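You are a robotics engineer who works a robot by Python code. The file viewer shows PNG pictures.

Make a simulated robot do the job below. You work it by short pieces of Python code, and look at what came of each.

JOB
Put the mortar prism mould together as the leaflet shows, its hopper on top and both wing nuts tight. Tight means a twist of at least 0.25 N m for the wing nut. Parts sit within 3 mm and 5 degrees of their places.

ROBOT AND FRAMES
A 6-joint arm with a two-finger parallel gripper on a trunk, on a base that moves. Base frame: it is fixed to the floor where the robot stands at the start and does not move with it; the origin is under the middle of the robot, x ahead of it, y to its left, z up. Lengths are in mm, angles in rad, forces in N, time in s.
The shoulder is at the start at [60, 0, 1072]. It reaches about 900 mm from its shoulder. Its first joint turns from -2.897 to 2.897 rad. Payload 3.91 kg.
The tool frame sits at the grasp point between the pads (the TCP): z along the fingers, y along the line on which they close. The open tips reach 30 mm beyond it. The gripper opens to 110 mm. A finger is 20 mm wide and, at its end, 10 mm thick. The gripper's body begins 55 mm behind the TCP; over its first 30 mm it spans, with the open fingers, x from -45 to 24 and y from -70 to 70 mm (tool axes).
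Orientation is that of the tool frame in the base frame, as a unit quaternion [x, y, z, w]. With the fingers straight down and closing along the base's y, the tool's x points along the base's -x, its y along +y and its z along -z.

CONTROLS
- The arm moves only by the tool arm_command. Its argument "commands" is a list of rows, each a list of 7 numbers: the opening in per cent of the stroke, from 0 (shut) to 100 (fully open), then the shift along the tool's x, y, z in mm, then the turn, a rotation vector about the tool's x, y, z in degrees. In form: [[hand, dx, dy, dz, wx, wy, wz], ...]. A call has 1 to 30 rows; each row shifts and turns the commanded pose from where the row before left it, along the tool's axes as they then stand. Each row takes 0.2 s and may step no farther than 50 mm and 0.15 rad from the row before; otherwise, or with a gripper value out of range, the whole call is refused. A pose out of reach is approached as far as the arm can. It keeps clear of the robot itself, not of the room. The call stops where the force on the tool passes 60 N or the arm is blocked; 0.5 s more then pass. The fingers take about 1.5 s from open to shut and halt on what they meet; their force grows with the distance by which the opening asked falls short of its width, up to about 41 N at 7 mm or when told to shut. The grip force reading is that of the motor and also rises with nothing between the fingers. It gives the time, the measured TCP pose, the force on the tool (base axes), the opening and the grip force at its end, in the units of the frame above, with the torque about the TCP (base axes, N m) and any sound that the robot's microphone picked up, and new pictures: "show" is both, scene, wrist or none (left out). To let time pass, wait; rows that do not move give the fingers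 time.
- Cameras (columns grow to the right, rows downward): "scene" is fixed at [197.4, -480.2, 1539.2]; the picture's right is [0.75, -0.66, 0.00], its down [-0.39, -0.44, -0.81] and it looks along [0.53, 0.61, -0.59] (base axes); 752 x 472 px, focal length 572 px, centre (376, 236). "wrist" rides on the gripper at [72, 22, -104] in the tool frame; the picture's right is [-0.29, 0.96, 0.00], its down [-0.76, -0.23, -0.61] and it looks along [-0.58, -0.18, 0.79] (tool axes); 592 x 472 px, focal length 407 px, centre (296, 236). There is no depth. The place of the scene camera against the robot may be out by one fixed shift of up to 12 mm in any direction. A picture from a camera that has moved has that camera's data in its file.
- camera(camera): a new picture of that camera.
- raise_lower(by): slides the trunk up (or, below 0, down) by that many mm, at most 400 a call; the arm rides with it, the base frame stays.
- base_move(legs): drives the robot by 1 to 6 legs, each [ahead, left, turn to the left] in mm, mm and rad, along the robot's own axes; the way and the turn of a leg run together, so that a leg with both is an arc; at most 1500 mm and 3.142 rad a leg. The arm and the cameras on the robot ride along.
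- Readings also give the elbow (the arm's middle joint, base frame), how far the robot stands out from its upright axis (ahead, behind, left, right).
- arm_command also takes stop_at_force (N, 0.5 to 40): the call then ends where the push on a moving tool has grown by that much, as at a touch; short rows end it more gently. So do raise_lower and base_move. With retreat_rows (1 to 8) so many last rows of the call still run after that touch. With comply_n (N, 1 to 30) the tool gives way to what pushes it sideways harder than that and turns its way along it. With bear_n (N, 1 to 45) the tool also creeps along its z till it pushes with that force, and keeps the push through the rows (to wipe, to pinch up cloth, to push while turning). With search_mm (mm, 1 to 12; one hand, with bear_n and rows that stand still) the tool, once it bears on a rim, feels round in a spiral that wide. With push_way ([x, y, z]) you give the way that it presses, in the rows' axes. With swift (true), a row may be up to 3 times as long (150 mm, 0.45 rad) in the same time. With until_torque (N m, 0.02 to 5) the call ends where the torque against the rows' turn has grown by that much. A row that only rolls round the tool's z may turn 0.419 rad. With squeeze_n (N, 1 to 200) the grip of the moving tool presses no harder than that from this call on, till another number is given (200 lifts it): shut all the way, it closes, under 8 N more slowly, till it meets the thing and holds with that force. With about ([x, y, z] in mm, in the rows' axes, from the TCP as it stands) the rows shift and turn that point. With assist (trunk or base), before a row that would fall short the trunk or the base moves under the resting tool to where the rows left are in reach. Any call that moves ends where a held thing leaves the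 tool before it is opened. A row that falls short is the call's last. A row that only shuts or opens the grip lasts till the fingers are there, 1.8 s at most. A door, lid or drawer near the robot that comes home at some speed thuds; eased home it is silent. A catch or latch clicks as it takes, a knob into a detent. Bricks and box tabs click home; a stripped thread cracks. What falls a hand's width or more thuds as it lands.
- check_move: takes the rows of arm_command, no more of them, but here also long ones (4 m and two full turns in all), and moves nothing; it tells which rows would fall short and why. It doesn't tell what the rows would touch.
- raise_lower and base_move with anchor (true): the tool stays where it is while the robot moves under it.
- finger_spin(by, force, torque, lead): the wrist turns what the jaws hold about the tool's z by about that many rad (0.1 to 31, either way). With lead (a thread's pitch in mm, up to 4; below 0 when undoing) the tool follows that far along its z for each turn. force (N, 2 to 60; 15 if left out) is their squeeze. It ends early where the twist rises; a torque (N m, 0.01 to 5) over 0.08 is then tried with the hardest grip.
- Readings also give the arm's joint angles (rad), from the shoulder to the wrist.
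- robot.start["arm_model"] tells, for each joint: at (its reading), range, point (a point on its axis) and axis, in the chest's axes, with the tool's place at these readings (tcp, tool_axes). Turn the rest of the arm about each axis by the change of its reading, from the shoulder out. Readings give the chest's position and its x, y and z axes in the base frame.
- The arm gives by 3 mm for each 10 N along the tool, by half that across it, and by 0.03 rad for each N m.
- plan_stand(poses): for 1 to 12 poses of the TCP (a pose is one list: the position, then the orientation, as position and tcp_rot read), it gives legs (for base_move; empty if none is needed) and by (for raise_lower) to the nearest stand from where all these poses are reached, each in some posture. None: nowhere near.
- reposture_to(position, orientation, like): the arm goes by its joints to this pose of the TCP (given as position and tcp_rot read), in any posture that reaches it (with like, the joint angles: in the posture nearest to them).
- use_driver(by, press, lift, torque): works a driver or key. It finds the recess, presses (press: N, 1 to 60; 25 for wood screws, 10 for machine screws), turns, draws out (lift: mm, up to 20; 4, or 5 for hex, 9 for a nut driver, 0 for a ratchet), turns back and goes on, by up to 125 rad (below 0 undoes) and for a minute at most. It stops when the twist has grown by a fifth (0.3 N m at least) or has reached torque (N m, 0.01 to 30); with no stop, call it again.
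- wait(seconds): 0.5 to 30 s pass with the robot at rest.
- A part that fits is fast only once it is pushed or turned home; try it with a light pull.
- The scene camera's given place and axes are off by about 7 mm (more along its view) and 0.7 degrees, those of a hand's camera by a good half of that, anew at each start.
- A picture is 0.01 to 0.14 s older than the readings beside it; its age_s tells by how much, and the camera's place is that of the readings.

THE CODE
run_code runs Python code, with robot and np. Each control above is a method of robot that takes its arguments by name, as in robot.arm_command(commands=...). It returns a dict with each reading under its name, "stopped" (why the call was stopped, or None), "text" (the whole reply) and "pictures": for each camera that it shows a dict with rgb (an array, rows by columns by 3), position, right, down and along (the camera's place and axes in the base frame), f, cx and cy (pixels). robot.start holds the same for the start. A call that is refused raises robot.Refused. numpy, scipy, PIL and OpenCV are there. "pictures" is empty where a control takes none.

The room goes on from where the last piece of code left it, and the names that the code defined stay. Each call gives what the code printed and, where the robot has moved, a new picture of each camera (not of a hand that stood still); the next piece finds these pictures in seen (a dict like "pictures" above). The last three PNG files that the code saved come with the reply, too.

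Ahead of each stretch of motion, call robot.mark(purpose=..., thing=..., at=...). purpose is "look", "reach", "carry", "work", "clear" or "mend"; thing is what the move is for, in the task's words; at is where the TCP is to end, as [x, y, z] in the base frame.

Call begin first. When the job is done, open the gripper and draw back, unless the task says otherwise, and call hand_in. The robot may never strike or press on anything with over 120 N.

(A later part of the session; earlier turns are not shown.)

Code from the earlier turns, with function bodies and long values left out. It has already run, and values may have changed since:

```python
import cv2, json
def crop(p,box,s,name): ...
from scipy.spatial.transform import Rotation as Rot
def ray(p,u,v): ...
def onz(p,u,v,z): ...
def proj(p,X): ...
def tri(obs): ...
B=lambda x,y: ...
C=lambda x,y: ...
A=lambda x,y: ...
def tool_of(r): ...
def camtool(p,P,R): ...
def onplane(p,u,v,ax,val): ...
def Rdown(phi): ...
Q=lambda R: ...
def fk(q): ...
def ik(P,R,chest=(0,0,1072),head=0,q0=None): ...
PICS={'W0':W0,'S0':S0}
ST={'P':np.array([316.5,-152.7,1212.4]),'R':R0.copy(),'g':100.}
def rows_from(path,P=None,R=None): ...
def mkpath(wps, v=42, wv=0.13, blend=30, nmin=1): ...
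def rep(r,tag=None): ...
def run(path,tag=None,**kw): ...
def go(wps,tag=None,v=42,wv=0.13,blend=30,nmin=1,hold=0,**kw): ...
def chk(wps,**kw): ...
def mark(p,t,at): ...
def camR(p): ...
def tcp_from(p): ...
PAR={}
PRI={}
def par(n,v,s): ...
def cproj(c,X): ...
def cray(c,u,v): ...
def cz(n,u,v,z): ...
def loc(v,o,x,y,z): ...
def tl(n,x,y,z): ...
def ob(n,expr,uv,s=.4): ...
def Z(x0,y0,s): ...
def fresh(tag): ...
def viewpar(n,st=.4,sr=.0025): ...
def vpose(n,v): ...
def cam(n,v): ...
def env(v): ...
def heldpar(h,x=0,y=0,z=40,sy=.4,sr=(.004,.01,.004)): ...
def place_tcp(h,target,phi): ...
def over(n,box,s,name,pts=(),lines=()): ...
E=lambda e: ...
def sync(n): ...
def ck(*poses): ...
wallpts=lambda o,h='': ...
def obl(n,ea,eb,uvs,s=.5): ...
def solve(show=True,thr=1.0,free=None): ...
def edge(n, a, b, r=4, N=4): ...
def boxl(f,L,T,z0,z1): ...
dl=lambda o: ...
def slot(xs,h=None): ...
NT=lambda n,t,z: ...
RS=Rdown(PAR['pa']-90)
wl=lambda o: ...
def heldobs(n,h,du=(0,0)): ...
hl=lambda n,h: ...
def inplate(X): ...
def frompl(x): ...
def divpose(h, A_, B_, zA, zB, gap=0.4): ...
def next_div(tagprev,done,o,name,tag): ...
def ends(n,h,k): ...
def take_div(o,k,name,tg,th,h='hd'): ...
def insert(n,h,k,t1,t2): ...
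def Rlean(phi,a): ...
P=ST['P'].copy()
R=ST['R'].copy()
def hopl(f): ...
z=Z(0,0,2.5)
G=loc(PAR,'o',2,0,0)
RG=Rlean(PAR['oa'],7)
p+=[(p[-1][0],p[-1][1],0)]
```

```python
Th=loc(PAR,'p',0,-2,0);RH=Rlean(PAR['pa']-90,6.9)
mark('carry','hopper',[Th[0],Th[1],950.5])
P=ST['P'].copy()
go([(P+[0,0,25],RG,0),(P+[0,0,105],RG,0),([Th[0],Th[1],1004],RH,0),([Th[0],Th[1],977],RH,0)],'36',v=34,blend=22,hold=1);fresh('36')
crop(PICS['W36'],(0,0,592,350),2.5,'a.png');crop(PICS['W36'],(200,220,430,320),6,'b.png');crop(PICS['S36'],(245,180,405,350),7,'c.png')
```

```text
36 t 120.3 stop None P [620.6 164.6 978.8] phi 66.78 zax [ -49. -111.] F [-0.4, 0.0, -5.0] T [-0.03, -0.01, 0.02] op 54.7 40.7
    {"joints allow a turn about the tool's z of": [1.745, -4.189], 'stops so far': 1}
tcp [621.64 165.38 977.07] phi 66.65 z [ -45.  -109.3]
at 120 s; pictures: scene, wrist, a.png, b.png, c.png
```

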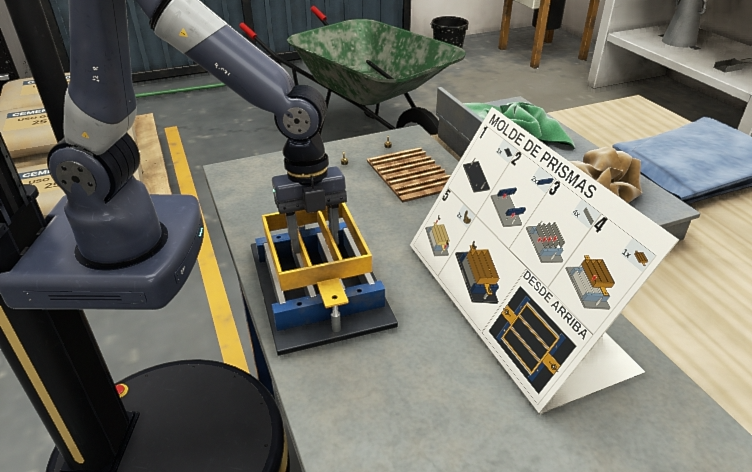

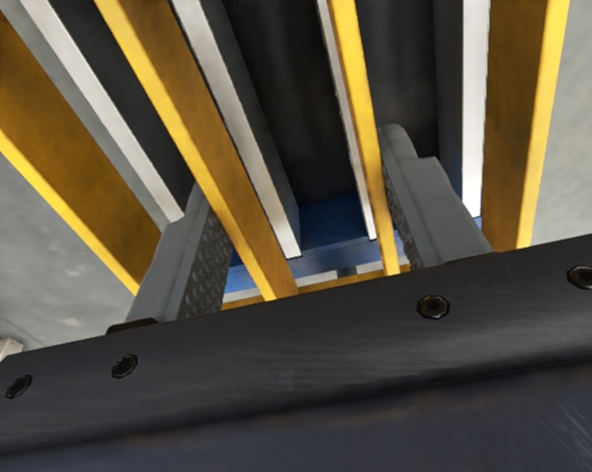

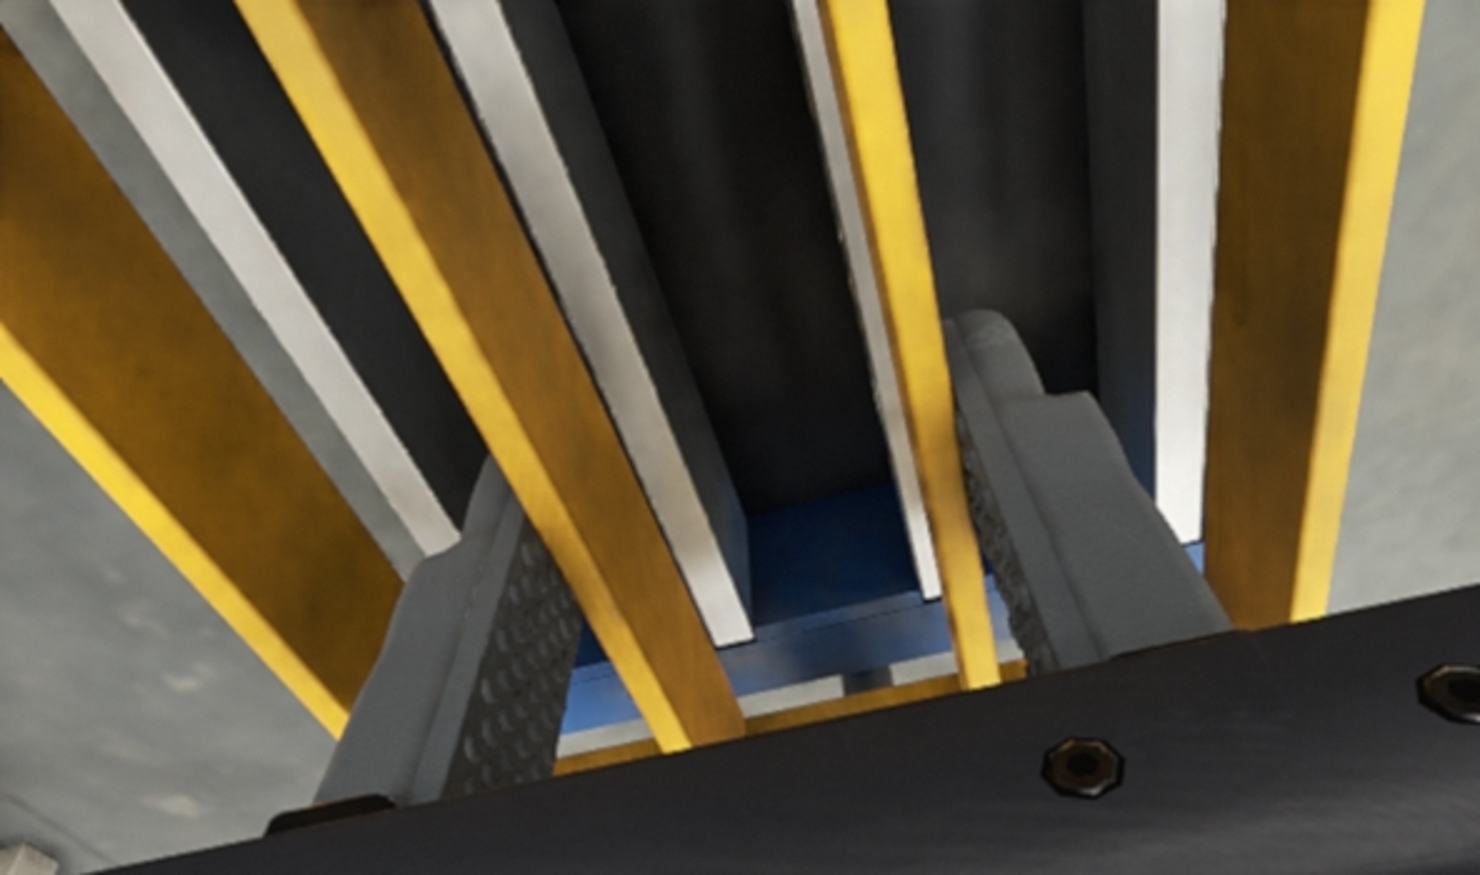

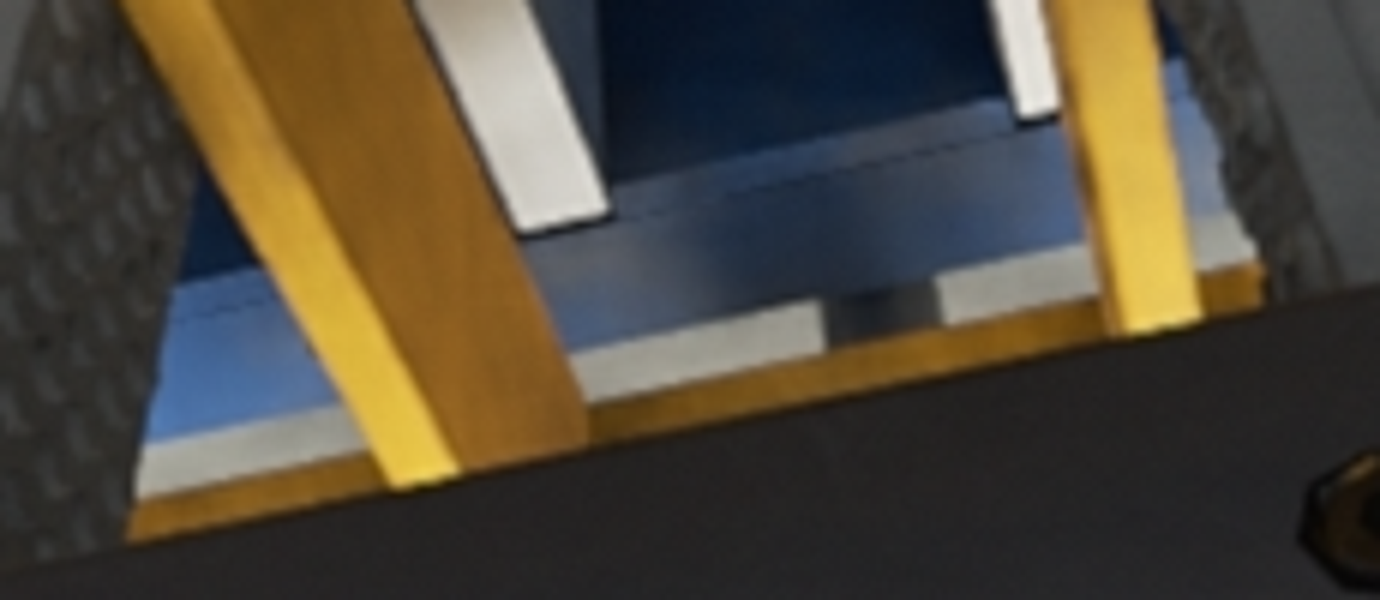

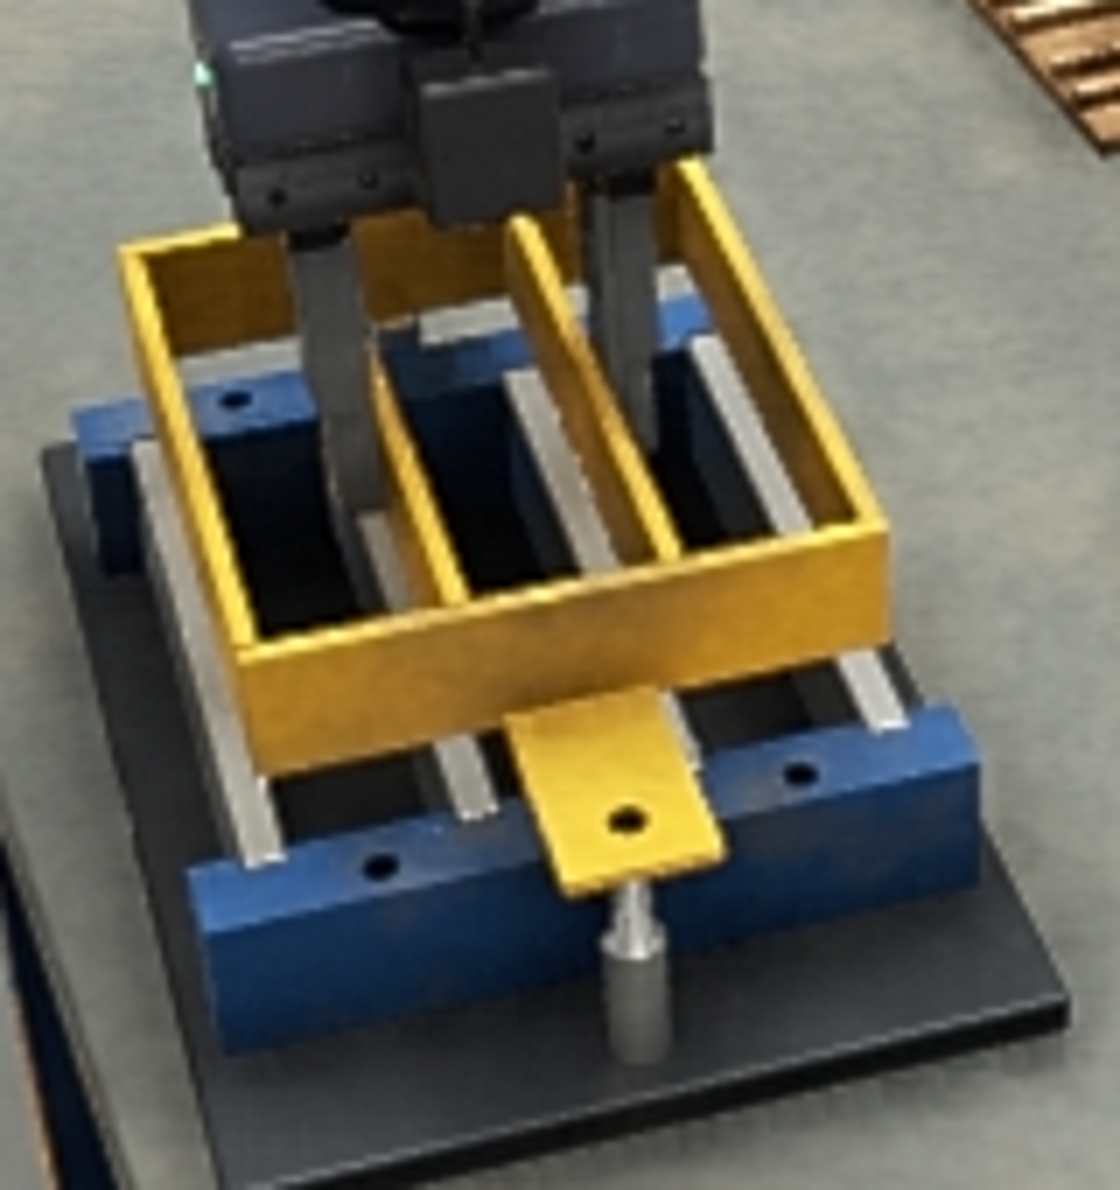

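```python
viewpar('W36',.8);heldpar('hg',x=2.9,z=40.7,sy=.2,sr=(.003,.005,.002));par('hgry',.12,.005);PRI['hgz']=(40.7,1);PRI['hgx']=(2.9,1.2)
z=Z(0,0,2.5);z2=Z(200,220,6);f=lambda s:"H('W36','hg',%s)"%s
for y,zz,a,b in [("oW","oH",(10,392),(325,727)),("oW-ot","oH",(10,333),(335,698)),("oR+ot/2","oH",(240,10),(655,742)),("oR-ot/2","oH",(303,10),(500,385)),("-oR-ot/2","oH",(889,10),(940,300)),("-oR+ot/2","oH",(832,10),(890,300)),("-oW","oH",(1424,10),(1328,600)),("ot-oW","oH",(1366,10),(1295,600)),("oR-ot/2","0",(414,10),(700,620)),("oW-ot","0",(10,42),(395,570))]:
    obl('W36',f("50,%s,%s"%(y,zz)),f("-80,%s,%s"%(y,zz)),edge('W36',z(*a),z(*b),2.5,3),.7)
for a,b in [((610,402),(810,357)),((950,325),(1090,298)),((145,498),(360,453))]: obl('W36',f("ot-oL,50,0"),f("ot-oL,-50,0"),edge('W36',z2(*a),z2(*b),2,1),.4)
for a,b in [((585,349),(810,300)),((950,272),(1080,243)),((150,445),(335,405))]: obl('W36',"L('p',50,84.75+gb+wb,pH+wH)","L('p',-50,84.7+gb+wb,pH+wH)",edge('W36',z2(*a),z2(*b),2,1),.5)
obl('W36',"L('p',0,su,pH)","L('p',0,su,pH+30)",[z2(881,310)],.4)
ob('W36',"L('p',24.6,84,pH+wH)",z2(566,223),.6)
for k,(xa,xb),segs in [(2,(23.7,24.4),[(1,(430,10),(705,615)),(-1,(501,10),(745,620))]),(1,(-24.9,-24.5),[(1,(793,10),(920,580))]),(0,(-75.4,-74.8),[(1,(1158,10),(1155,490)),(-1,(1225,10),(1203,520))]),(3,(74.1,74.6),[(-1,(122,10),(455,522))])]:
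    for s_,a,b in segs: obl('W36',"L('p',%f+%d*dT,-84,pH+wH)"%(xa,s_),"L('p',%f+%d*dT,84,pH+wH)"%(xb,s_),edge('W36',z(*a),z(*b),2.5,3),1)
z=Z(245,180,7)
for e,uv in [("-su,0,otT",z(627,820)),("oL-2,oW-2,oH",z(128,251)),("2-oL,oW-2,oH",z(246,655)),("2-oL,2-oW,oH",z(877,524)),("-oL,oW,0",z(254,779)),("-oL,-oW,0",z(888,641))]: ob('S36',f(e),uv,.4)
solve(['hg','eW36'],free=['hg','eW36'])
print('holes',inplate(E(f("su,0,0"))),inplate(E(f("-su,0,0"))),'side',inplate(E(f("0,oW,0"))),inplate(E(f("0,-oW,0"))),'studs',PAR['su'],PAR['sT'],'cmd',ST['P'],'is',vpose('W36',PAR)[0])
```

```text
eW36tx -0.09±0.23; eW36rx -0.0016±0.0020; eW36ty -0.18±0.35; eW36ry 0.0022±0.0020; eW36tz 0.54±0.24; eW36rz -0.0001±0.0013; hgx 4.23±0.30; hgy -0.22±0.05; hgz 41.19±0.12; hgrx 0.0019±0.0014; hgry 0.1179±0.0022; hgrz -0.0025±0.0013
rms 0.6208741450505676
   W36 H('W36','hg',50,oR-ot/2,0)|H('W36','hg',-80,oR-ot/2,0) [ 0.29 -0.2  -1.59]
holes [  -0.18 -128.22   65.03] [ -0.19 126.7   65.76] side [74.54 -0.76 65.51] [-74.91  -0.76  65.29] studs 127.46032951748585 58.15634844597824 cmd [621.38 165.79 977.  ] is [621.55 165.2  977.61]
at 120 s; pictures: none, as the robot has not moved
```

```python
def hoppose(zz):
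    R=Rdown(PAR['pa']-90)@cv2.Rodrigues(np.array([PAR['hgr'+k] for k in 'xyz']))[0].T
    return frompl([0,0,zz])-R@np.array([PAR['hg'+k] for k in 'xyz']),R,0
sync('W36');print(hoppose(39.3)[0])
r=run([hoppose(h) for h in(62,59.5,58,56.5,55,53,51)],'37',stop_at_force=4)
if not r['stopped'] and np.linalg.norm(r['wrist_torque'][:2])<.25:
    r=run([hoppose(h) for h in(47,43,40.5,38.5,36.5,35)],'38',stop_at_force=10)
fresh('38');crop(PICS['S38'],(245,180,405,350),7,'c.png')
```

```text
sync [621.55 165.2  977.61]
[620.97 164.49 951.52]
37 t 122.1 stop None P [619.2 164.8 961.6] phi 66.70 zax [ -42. -104.] F [0.1, 0.0, -4.8] T [-0.06, -0.02, -0.04] op 54.7 40.9
    {"joints allow a turn about the tool's z of": [1.745, -4.189], 'stops so far': 1}
38 t 123.9 stop stopped in row 6: the force on the tool changed by as much as was asked; the commanded pose now lies on the row's line, as far along as the tool got P [620.9 166.4 952.3] phi 66.71 zax [ -47. -110.] F [-0.5, 0.2, -3.9] T [-0.02, -0.03, 0.0] op 54.7 40.9
    {"joints allow a turn about the tool's z of": [1.745, -4.189], 'stops so far': 1, 'stopped in row 6': "the force on the tool changed by as much as was asked; the commanded pose now lies on the row's line, as far along as the tool got"}
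tcp [620.44 164.64 952.43] phi 66.70 z [ -46.51 -110.41]
at 124 s; pictures: scene, wrist, c.png
```

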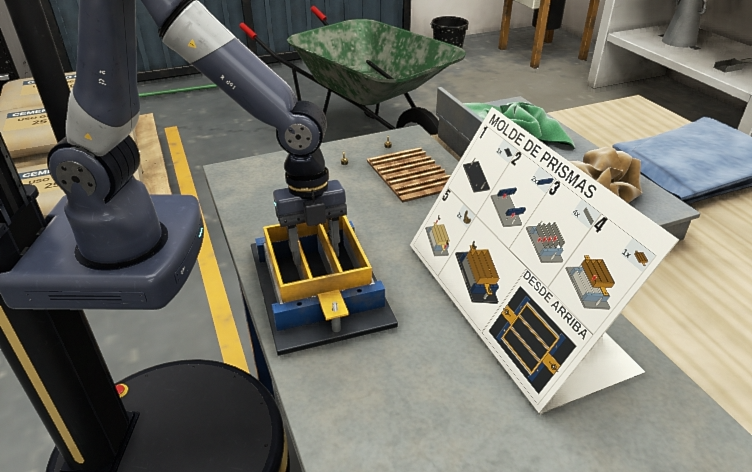

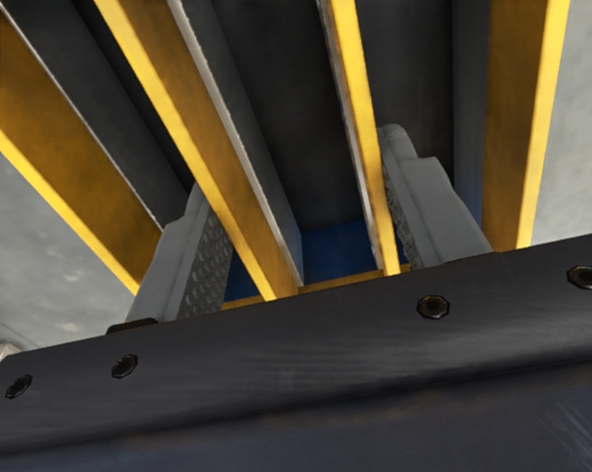

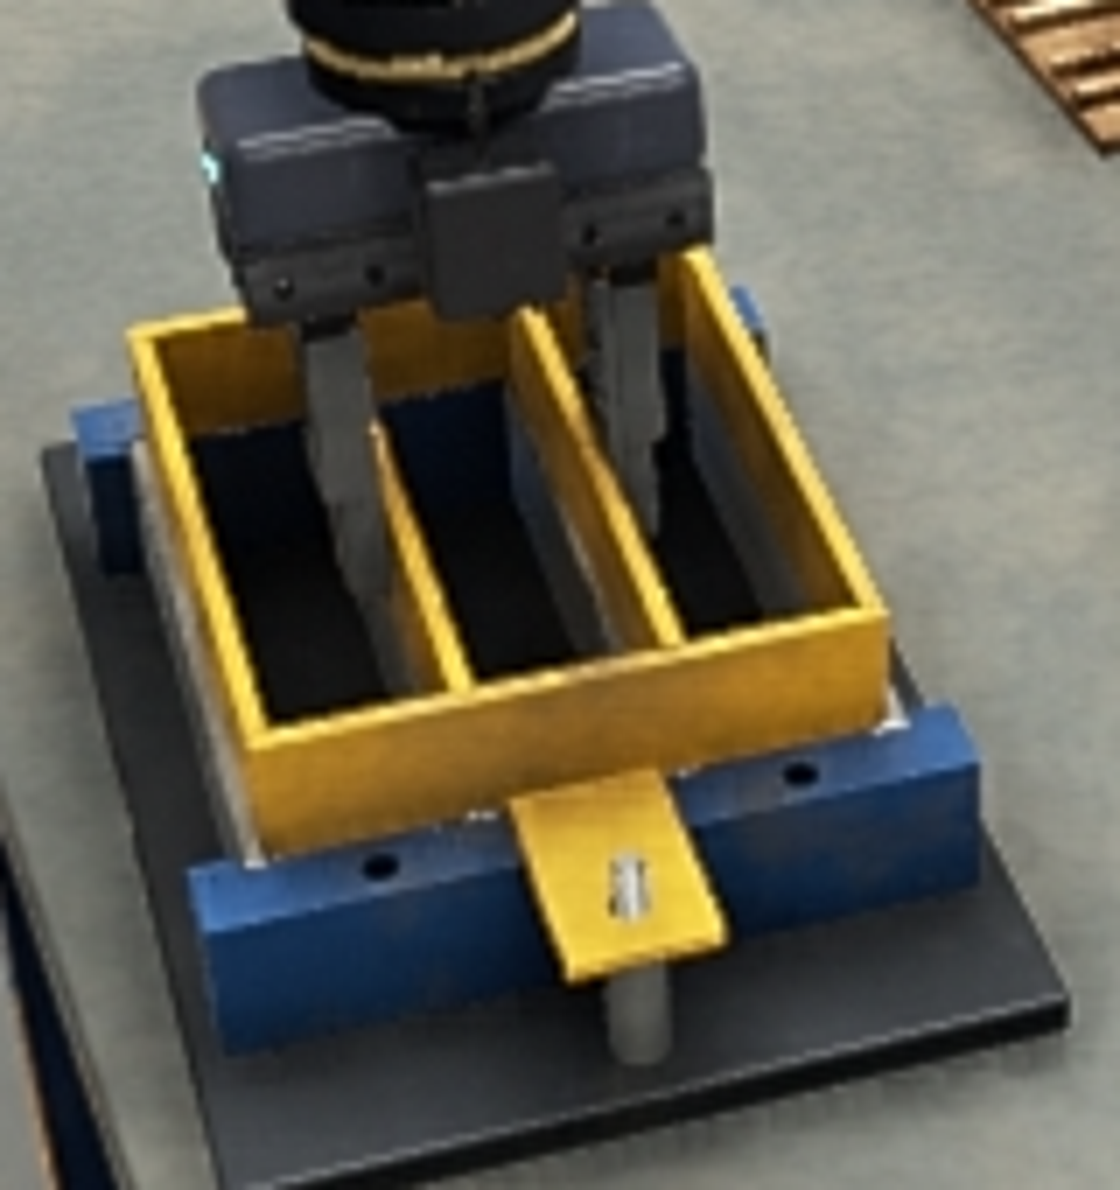

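```python
crop(PICS['W29'],(420,130,540,210),11,'a.png');crop(PICS['W30'],(440,150,592,260),9,'b.png');crop(PICS['S38'],(330,125,400,175),18,'c.png')
```

```text
at 124 s; pictures: a.png, b.png, c.png
```

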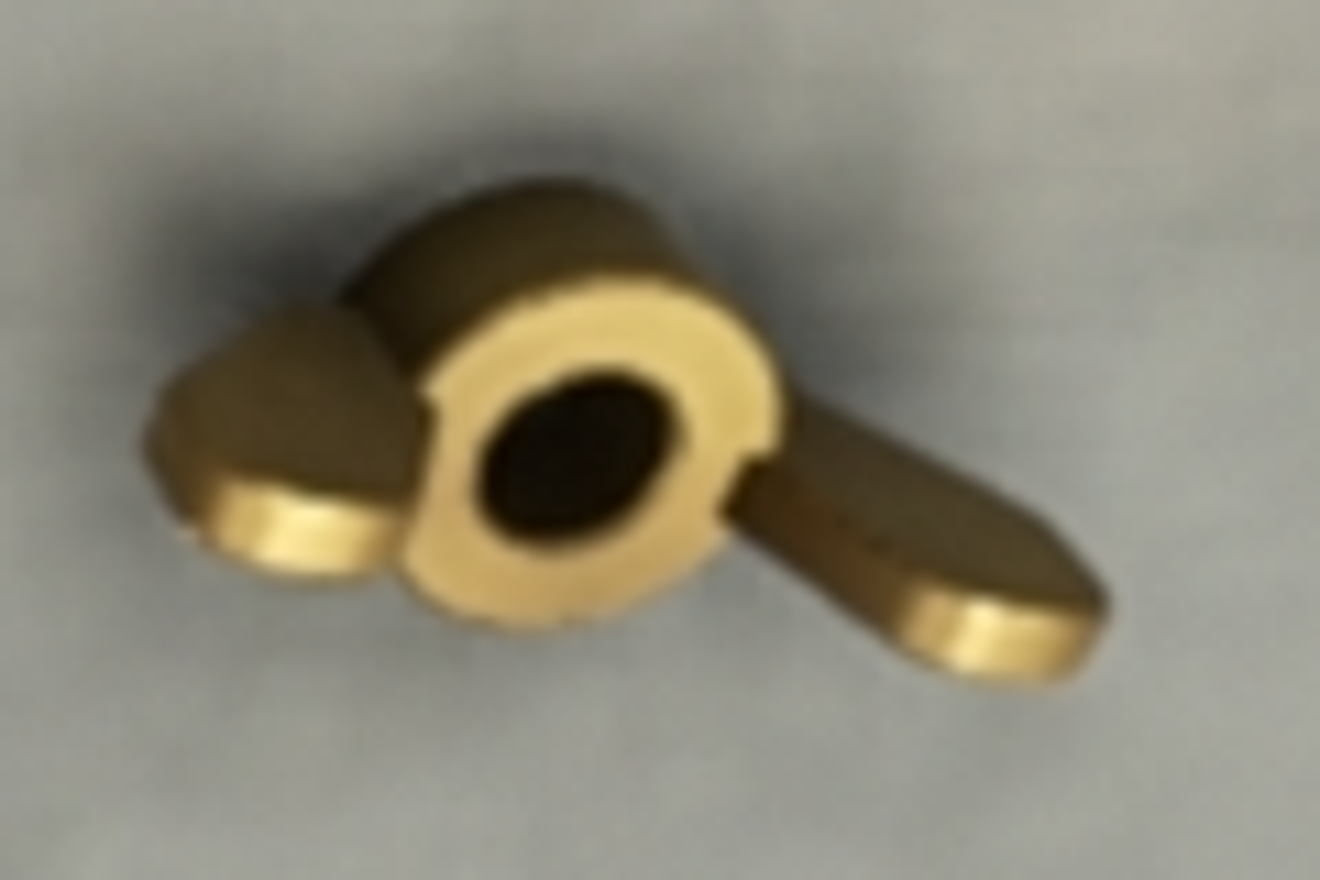

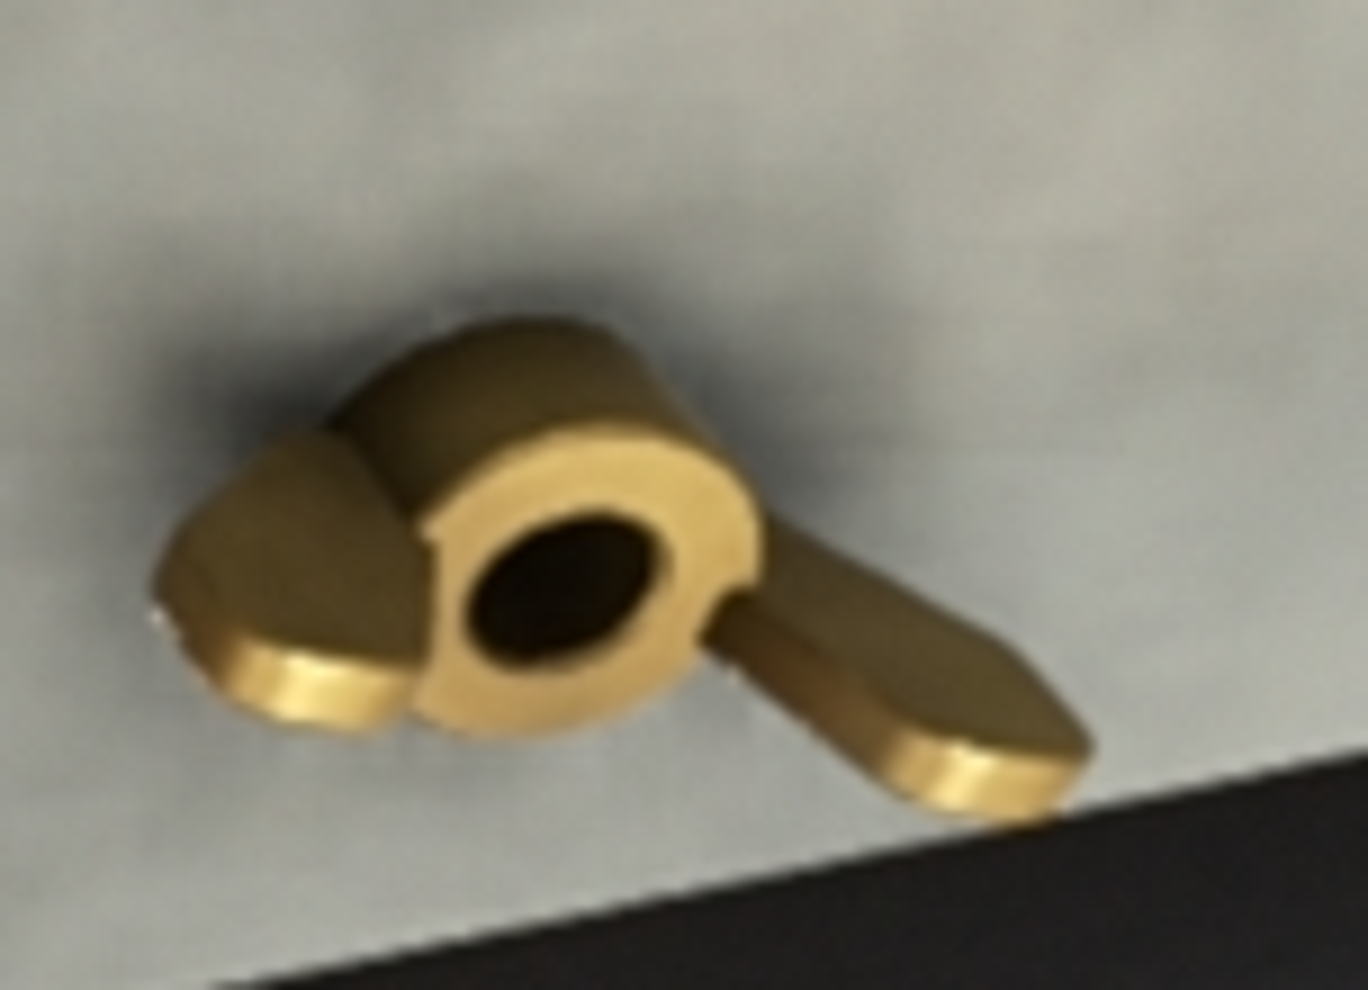

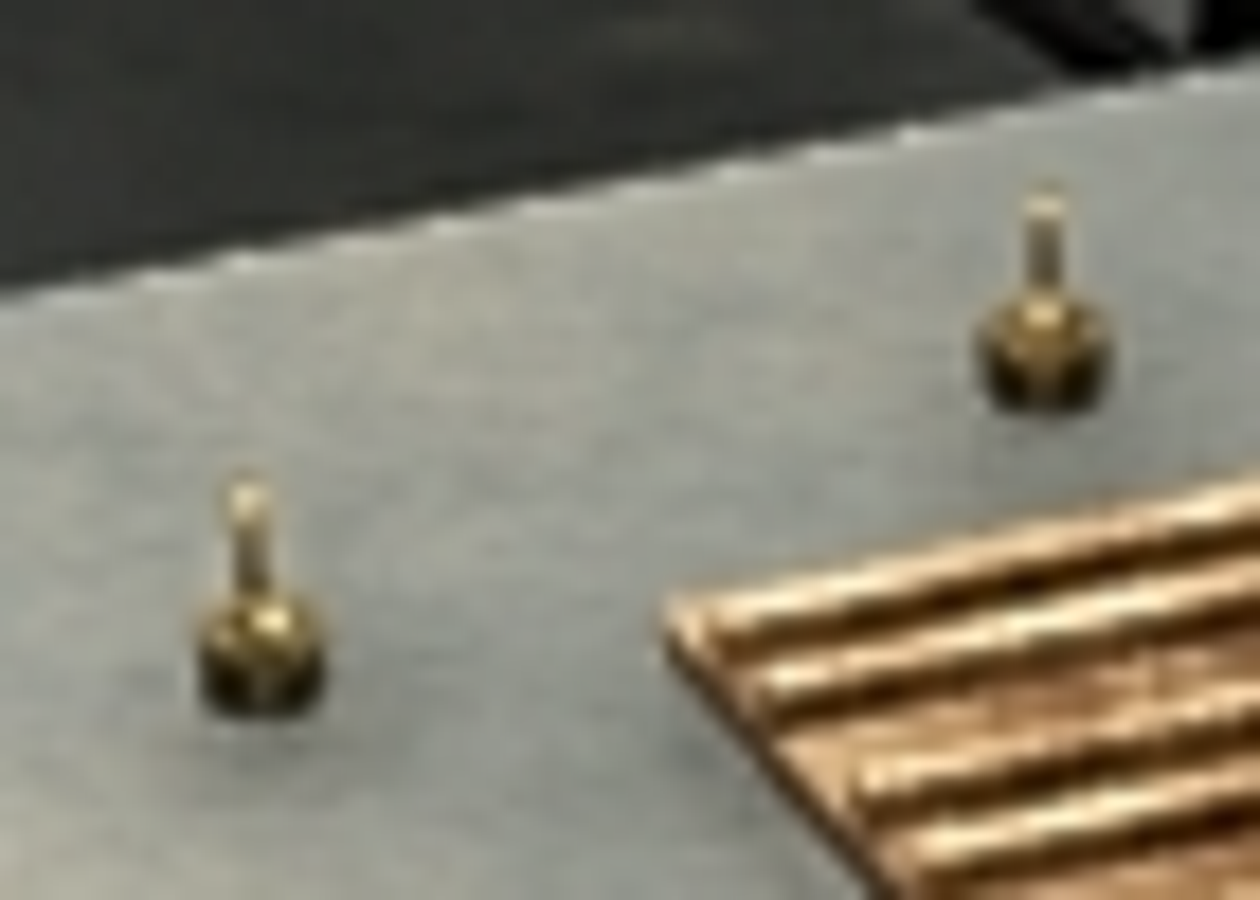

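```python
for n,v,s in [('n2x',1066,10),('n2y',470,10),('n2a',48,10),('n1x',932,10),('n1y',477,10),('n1a',56,10),('nH',10,2),('nW',16,4),('nT',22,4)]: par(n,v,s)
viewpar('W29',.7);viewpar('W30',.7)
z=Z(420,130,11);z2=Z(440,150,9);z3=Z(330,125,18)
for n,l in [('W29',[z(578,458),z(985,640),z(310,535)]),('W30',[z2(568,590),z2(975,782),z2(320,690)])]:
    for e,uv,s in zip(["0,0,nH","nW,0,nT","-nW,0,nT"],l,(.3,1,1)): ob(n,"L('n2',%s)"%e,uv,s)
ob('W29',"L('n2',0,0,0)",z(505,345),1);ob('W30',"L('n2',0,0,0)",z2(485,465),1)
for o,l in [('n2',[z3(1044,335),z3(1044,203),z3(1044,310)]),('n1',[z3(261,635),z3(246,497),z3(272,618)])]:
    for e,uv in zip(["0,0,nH","nW,0,nT","-nW,0,nT"],l): ob('S38',"L('%s',%s)"%(o,e),uv,.5)
solve(['n'],free=['n','eW29','eW30'])
def nutplane(n,o,uv,y):
    a=np.radians(PAR[o+'a']);ex=np.array([np.cos(a),np.sin(a),0]);ey=np.array([-ex[1],ex[0],0]);c=loc(PAR,o,0,0,0)
    C_,d=cray(cam(n,PAR),*uv);X=C_+d*((y-(C_-c)@ey)/(d@ey));return np.array([(X-c)@ex,X[2]-c[2]])
print([nutplane('W30','n2',z2(*p),2) for p in [(768,510),(1015,650),(1092,745),(1040,762),(945,742),(870,680),(752,585)]])
print([nutplane('W30','n2',z2(*p),2) for p in [(318,425),(190,520),(155,590),(215,630),(300,652),(420,662),(440,545)]])
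print([np.linalg.norm(cz('W30',*z2(*p),PAR['zt']+PAR['nH'])-loc(PAR,'n2',0,0,PAR['nH'])) for p in [(610,425),(760,520),(520,738),(600,508),(670,555),(465,620),(535,673)]])
```

```text
n2x 1067.17±0.66; n2y 470.41±0.52; n2a 46.62±0.95; n1x 930.54±1.17; n1y 474.19±1.40; n1a 57.30±2.99; nH 10.09±0.49; nW 15.50±0.29; nT 20.81±0.52
rms 0.6286396148285617
   W29 L('n2',nW,0,nT) [ 1.31 -0.82]
   W30 L('n2',nW,0,nT) [ 1.44 -0.89]
   W30 L('n2',-nW,0,nT) [ 1.56 -0.97]
   W36 H('W36','hg',50,oR-ot/2,0)|H('W36','hg',-80,oR-ot/2,0) [ 0.29 -0.2  -1.59]
[array([12.44,  3.06]), array([19.89, 12.99]), array([19.57, 20.39]), array([15.93, 22.44]), array([11.7, 21.9]), array([10.37, 17.54]), array([ 8.03, 10.53])]
[array([-9.85,  1.26]), array([-20.05,  12.1 ]), array([-23.91,  18.65]), array([-22.04,  21.26]), array([-18.44,  22.07]), array([-12.7 ,  21.48]), array([-7.58, 11.06])]
[np.float64(9.09302311184979), np.float64(8.655776443187925), np.float64(8.534492070964632), np.float64(4.6093924332483205), np.float64(4.65910105494588), np.float64(4.519233853131431), np.float64(4.688289507560133)]
at 124 s; pictures: none, as the robot has not moved
```

```python
ST['P'],ST['R']=tcp_from(PICS['W38']);P=ST['P'].copy();R=ST['R'].copy()
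mark('clear','hopper',P+[0,0,42])
run([(P,R,61),(P+[0,0,14],R,61),(P+[0,0,42],R,61)])
G=loc(PAR,'n1',0,0,0);RG=Rdown(PAR['n1a'])
mark('reach','first wing nut',[G[0],G[1],892])
go([(P+[25,25,68],Rlean(66,6),32),([G[0]-45,G[1]-45,990],RG,32),([G[0],G[1],925],RG,32)],'39',blend=28,hold=1);fresh('39')
nutpts=lambda o:[E("L('%s',%s)"%(o,e)) for e in ["0,0,nH","nW,0,nT","-nW,0,nT"]]
over('W39',(220,70,380,230),7,'a.png',nutpts('n1'));crop(PICS['S39'],(245,180,405,350),7,'c.png')
```

```text
None t 125.2 stop None P [618.7 166.8 994.7] phi 66.71 zax [ -44. -103.] F [-0.7, -0.2, 0.7] T [-0.01, 0.01, 0.02] op 66.9 0.1
    {"joints allow a turn about the tool's z of": [1.745, -4.189], 'stops so far': 1}
39 t 128.9 stop None P [928.1 475.6 927.4] phi 57.39 zax [4. 0.] F [0.7, -0.5, -0.4] T [0.0, -0.03, 0.01] op 34.5 0.0
    {"joints allow a turn about the tool's z of": [0.873, -5.061], 'stops so far': 1}
tcp [928.1  475.71 926.55] phi 57.28 z [6.41 1.74]
at 129 s; pictures: scene, wrist, a.png, c.png
```

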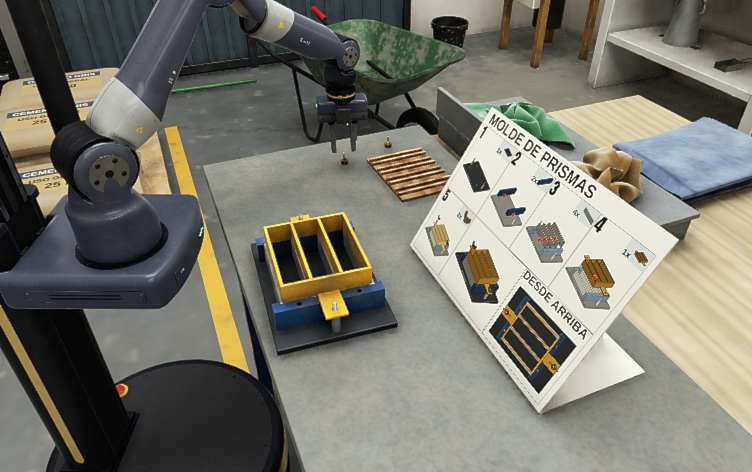

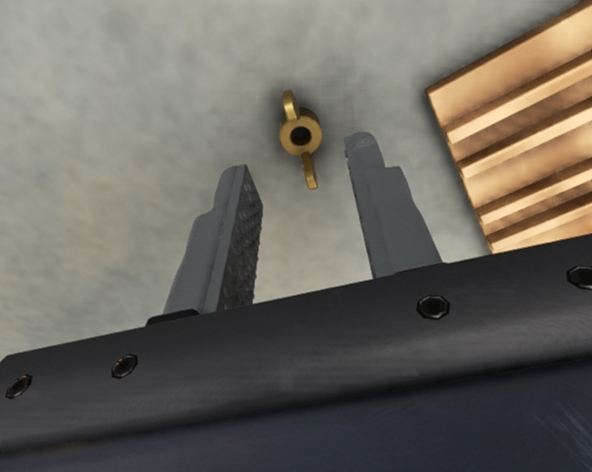

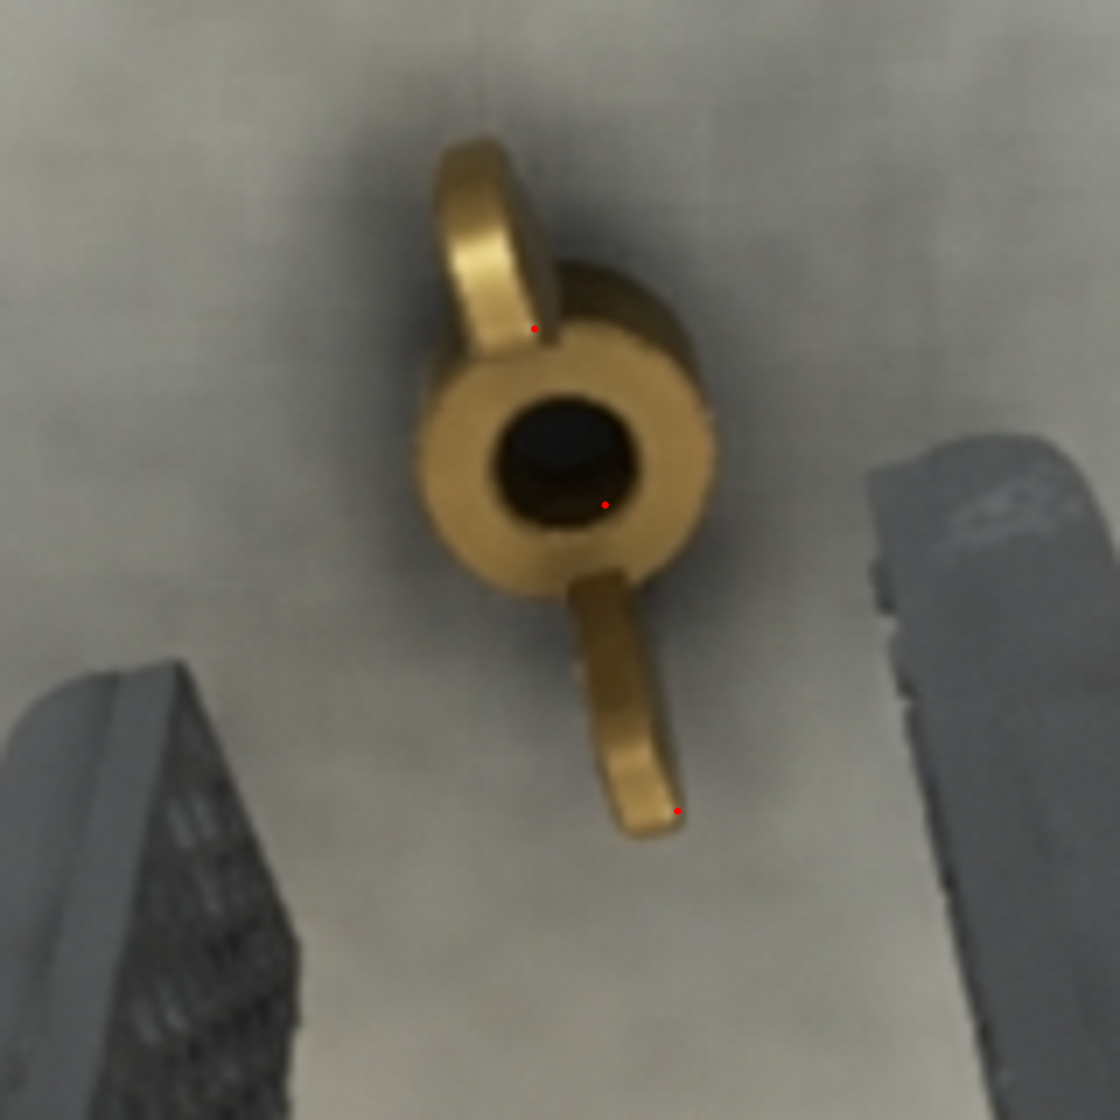

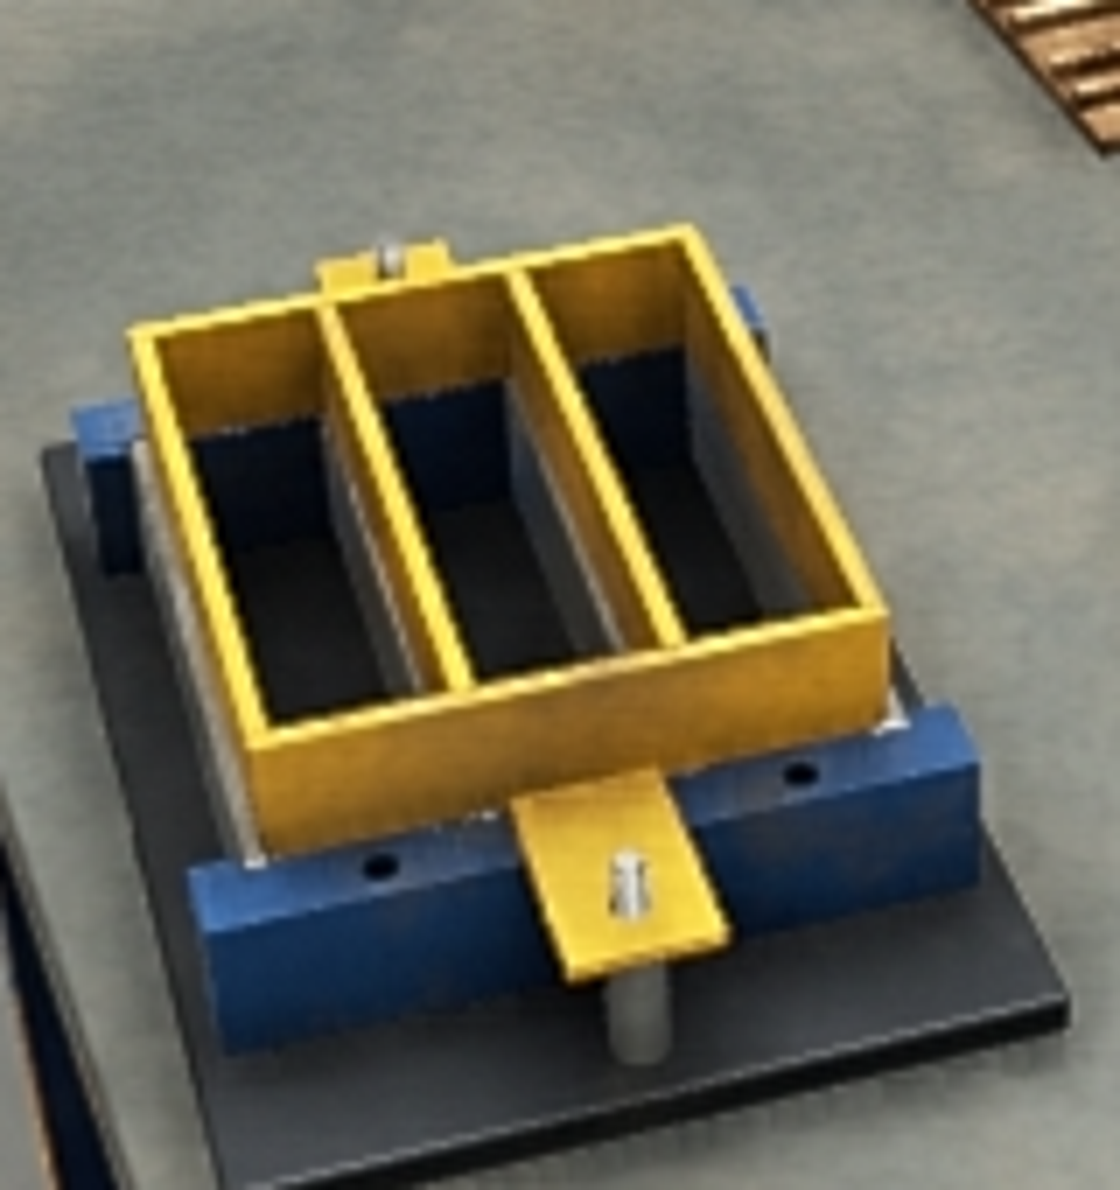

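```python
z=Z(220,70,7);zt=PAR['zt']
N=cz('W39',*z(566,462),zt+10);a=cz('W39',*z(478,258),zt+21.5)-cz('W39',*z(648,810),zt+21.5);ph=np.degrees(np.arctan2(a[1],a[0]));print(N,ph)
sync('W39');RG=Rdown(ph)
mark('reach','first wing nut',[N[0],N[1],892])
path=[(np.array([N[0],N[1],h]),RG,27) for h in(917,905,897,893.5,892)]
r=run(path,'40',stop_at_force=6);fresh('40')
crop(PICS['W40'],(220,100,380,260),7,'a.png')
```

```text
[931.   477.76 869.73] 57.49845746748298
sync [928.1  475.71 926.55]
40 t 131.0 stop None P [932.8 478.  892.7] phi 57.74 zax [-4.  3.] F [-0.1, 0.6, 0.2] T [0.01, 0.0, 0.03] op 30.1 0.0
    {"joints allow a turn about the tool's z of": [0.873, -5.061], 'stops so far': 1}
tcp [932.75 477.82 892.69] phi 57.60 z [-1.43  5.92]
at 131 s; pictures: scene, wrist, a.png
```

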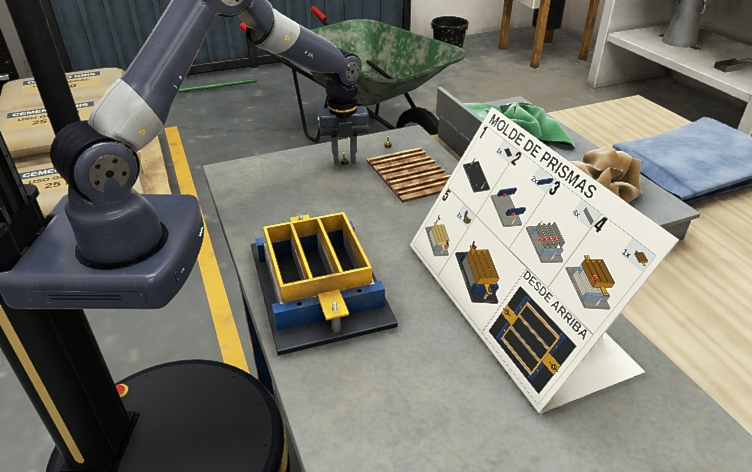

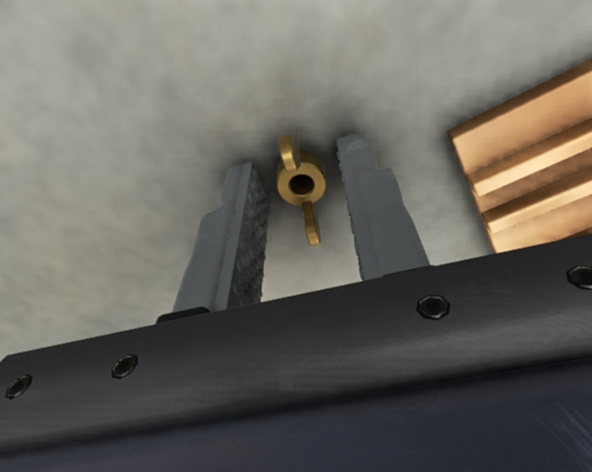

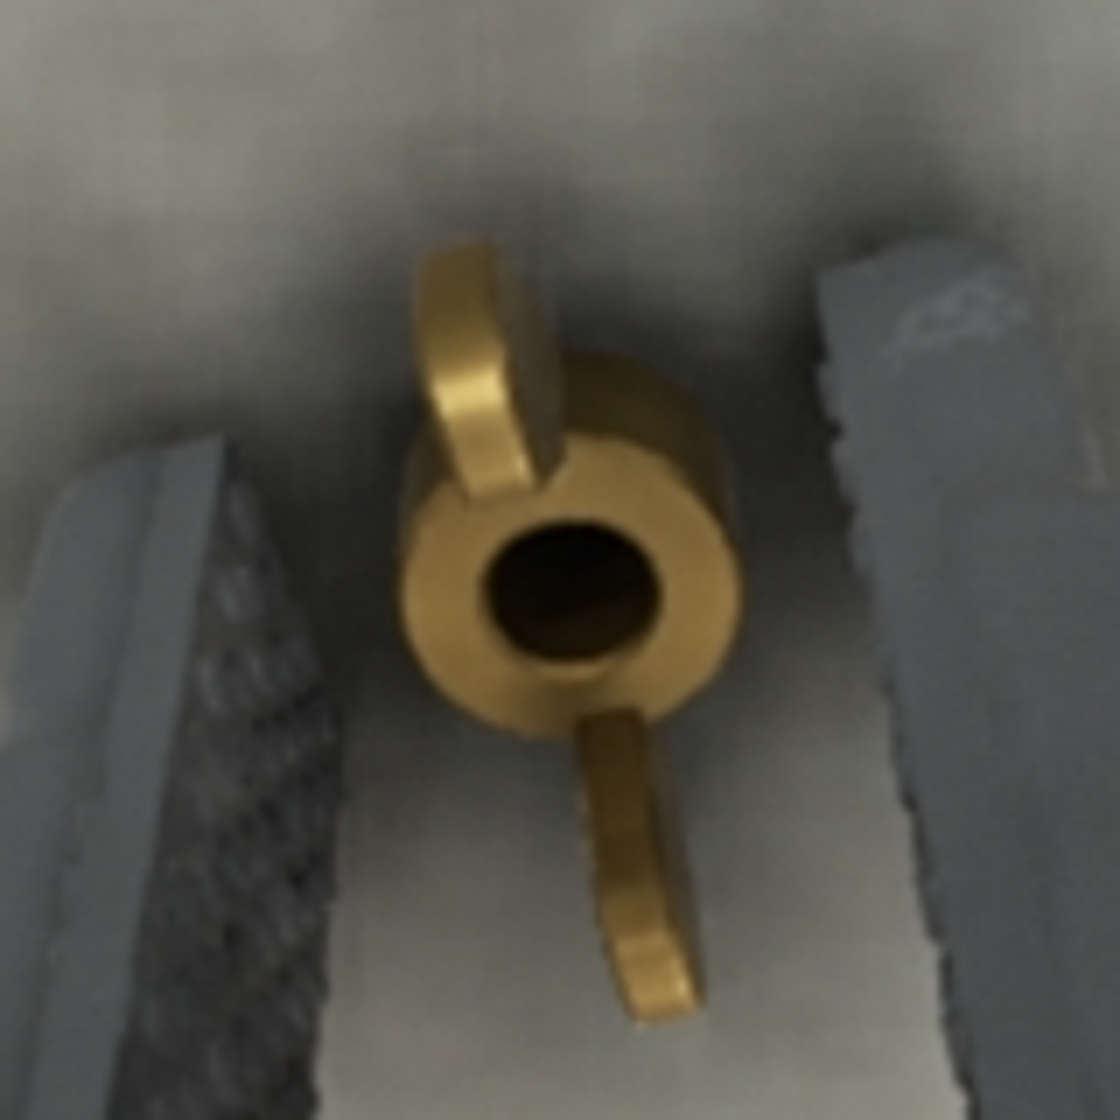

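```python
z=Z(220,100,7)
def intool(n,uv,tz):
    P,R=vpose(n,PAR);o,d=cray(cam(n,PAR),*uv);o=R.T@(o-P);d=R.T@d;return o+d*(tz-o[2])/d[2]
q=intool('W40',z(571,594),23);print(q)
P=ST['P']+ST['R']@np.array([q[0],q[1],0])*.6
r=run([(P,RG,27),(P,RG,0)],'41');fresh('41');assert 15<r['opening']<19
SN=loc(PAR,'p',0,PAR['su'],PAR['pH']+PAR['sT']);SF=loc(PAR,'p',0,-PAR['su'],PAR['pH']+PAR['sT']);print(SN,SF)
mark('carry','first wing nut',[SN[0],SN[1],958])
wps=[(P+[0,0,30],RG,0),(P+[-15,-15,112],Rdown(75),0),([SN[0],SN[1],1004],Rdown(246),0),([SN[0],SN[1],974],Rdown(250),0)]
print(len(mkpath(wps,wv=.142,blend=24)))
go(wps,'42',wv=.142,blend=24,hold=1);fresh('42')
over('W42',(220,80,380,260),7,'a.png',[SN,SN-[0,0,15.5]])
```

```text
[-0.51 -0.07 23.  ]
41 t 131.7 stop None P [933.1 477.6 892.9] phi 57.74 zax [-4.  3.] F [-0.1, 1.1, -0.3] T [0.02, -0.02, -0.01] op 16.7 41.1
    {"joints allow a turn about the tool's z of": [0.873, -5.061], 'stops so far': 1}
tcp [933.05 477.49 892.86] phi 57.60 z [-2.44  5.64]
[570.37  46.8  928.97] [670.82 281.1  928.97]
26
42 t 138.3 stop None P [573.8  45.8 974.7] phi 250.05 zax [1. 6.] F [0.4, -0.6, -0.4] T [-0.01, 0.01, 0.01] op 17.0 40.7
    {"joints allow a turn about the tool's z of": [5.411, -0.524], 'stops so far': 1}
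tcp [572.    45.25 974.33] phi 250.05 z [-1.84  3.51]
at 138 s; pictures: scene, wrist, a.png
```

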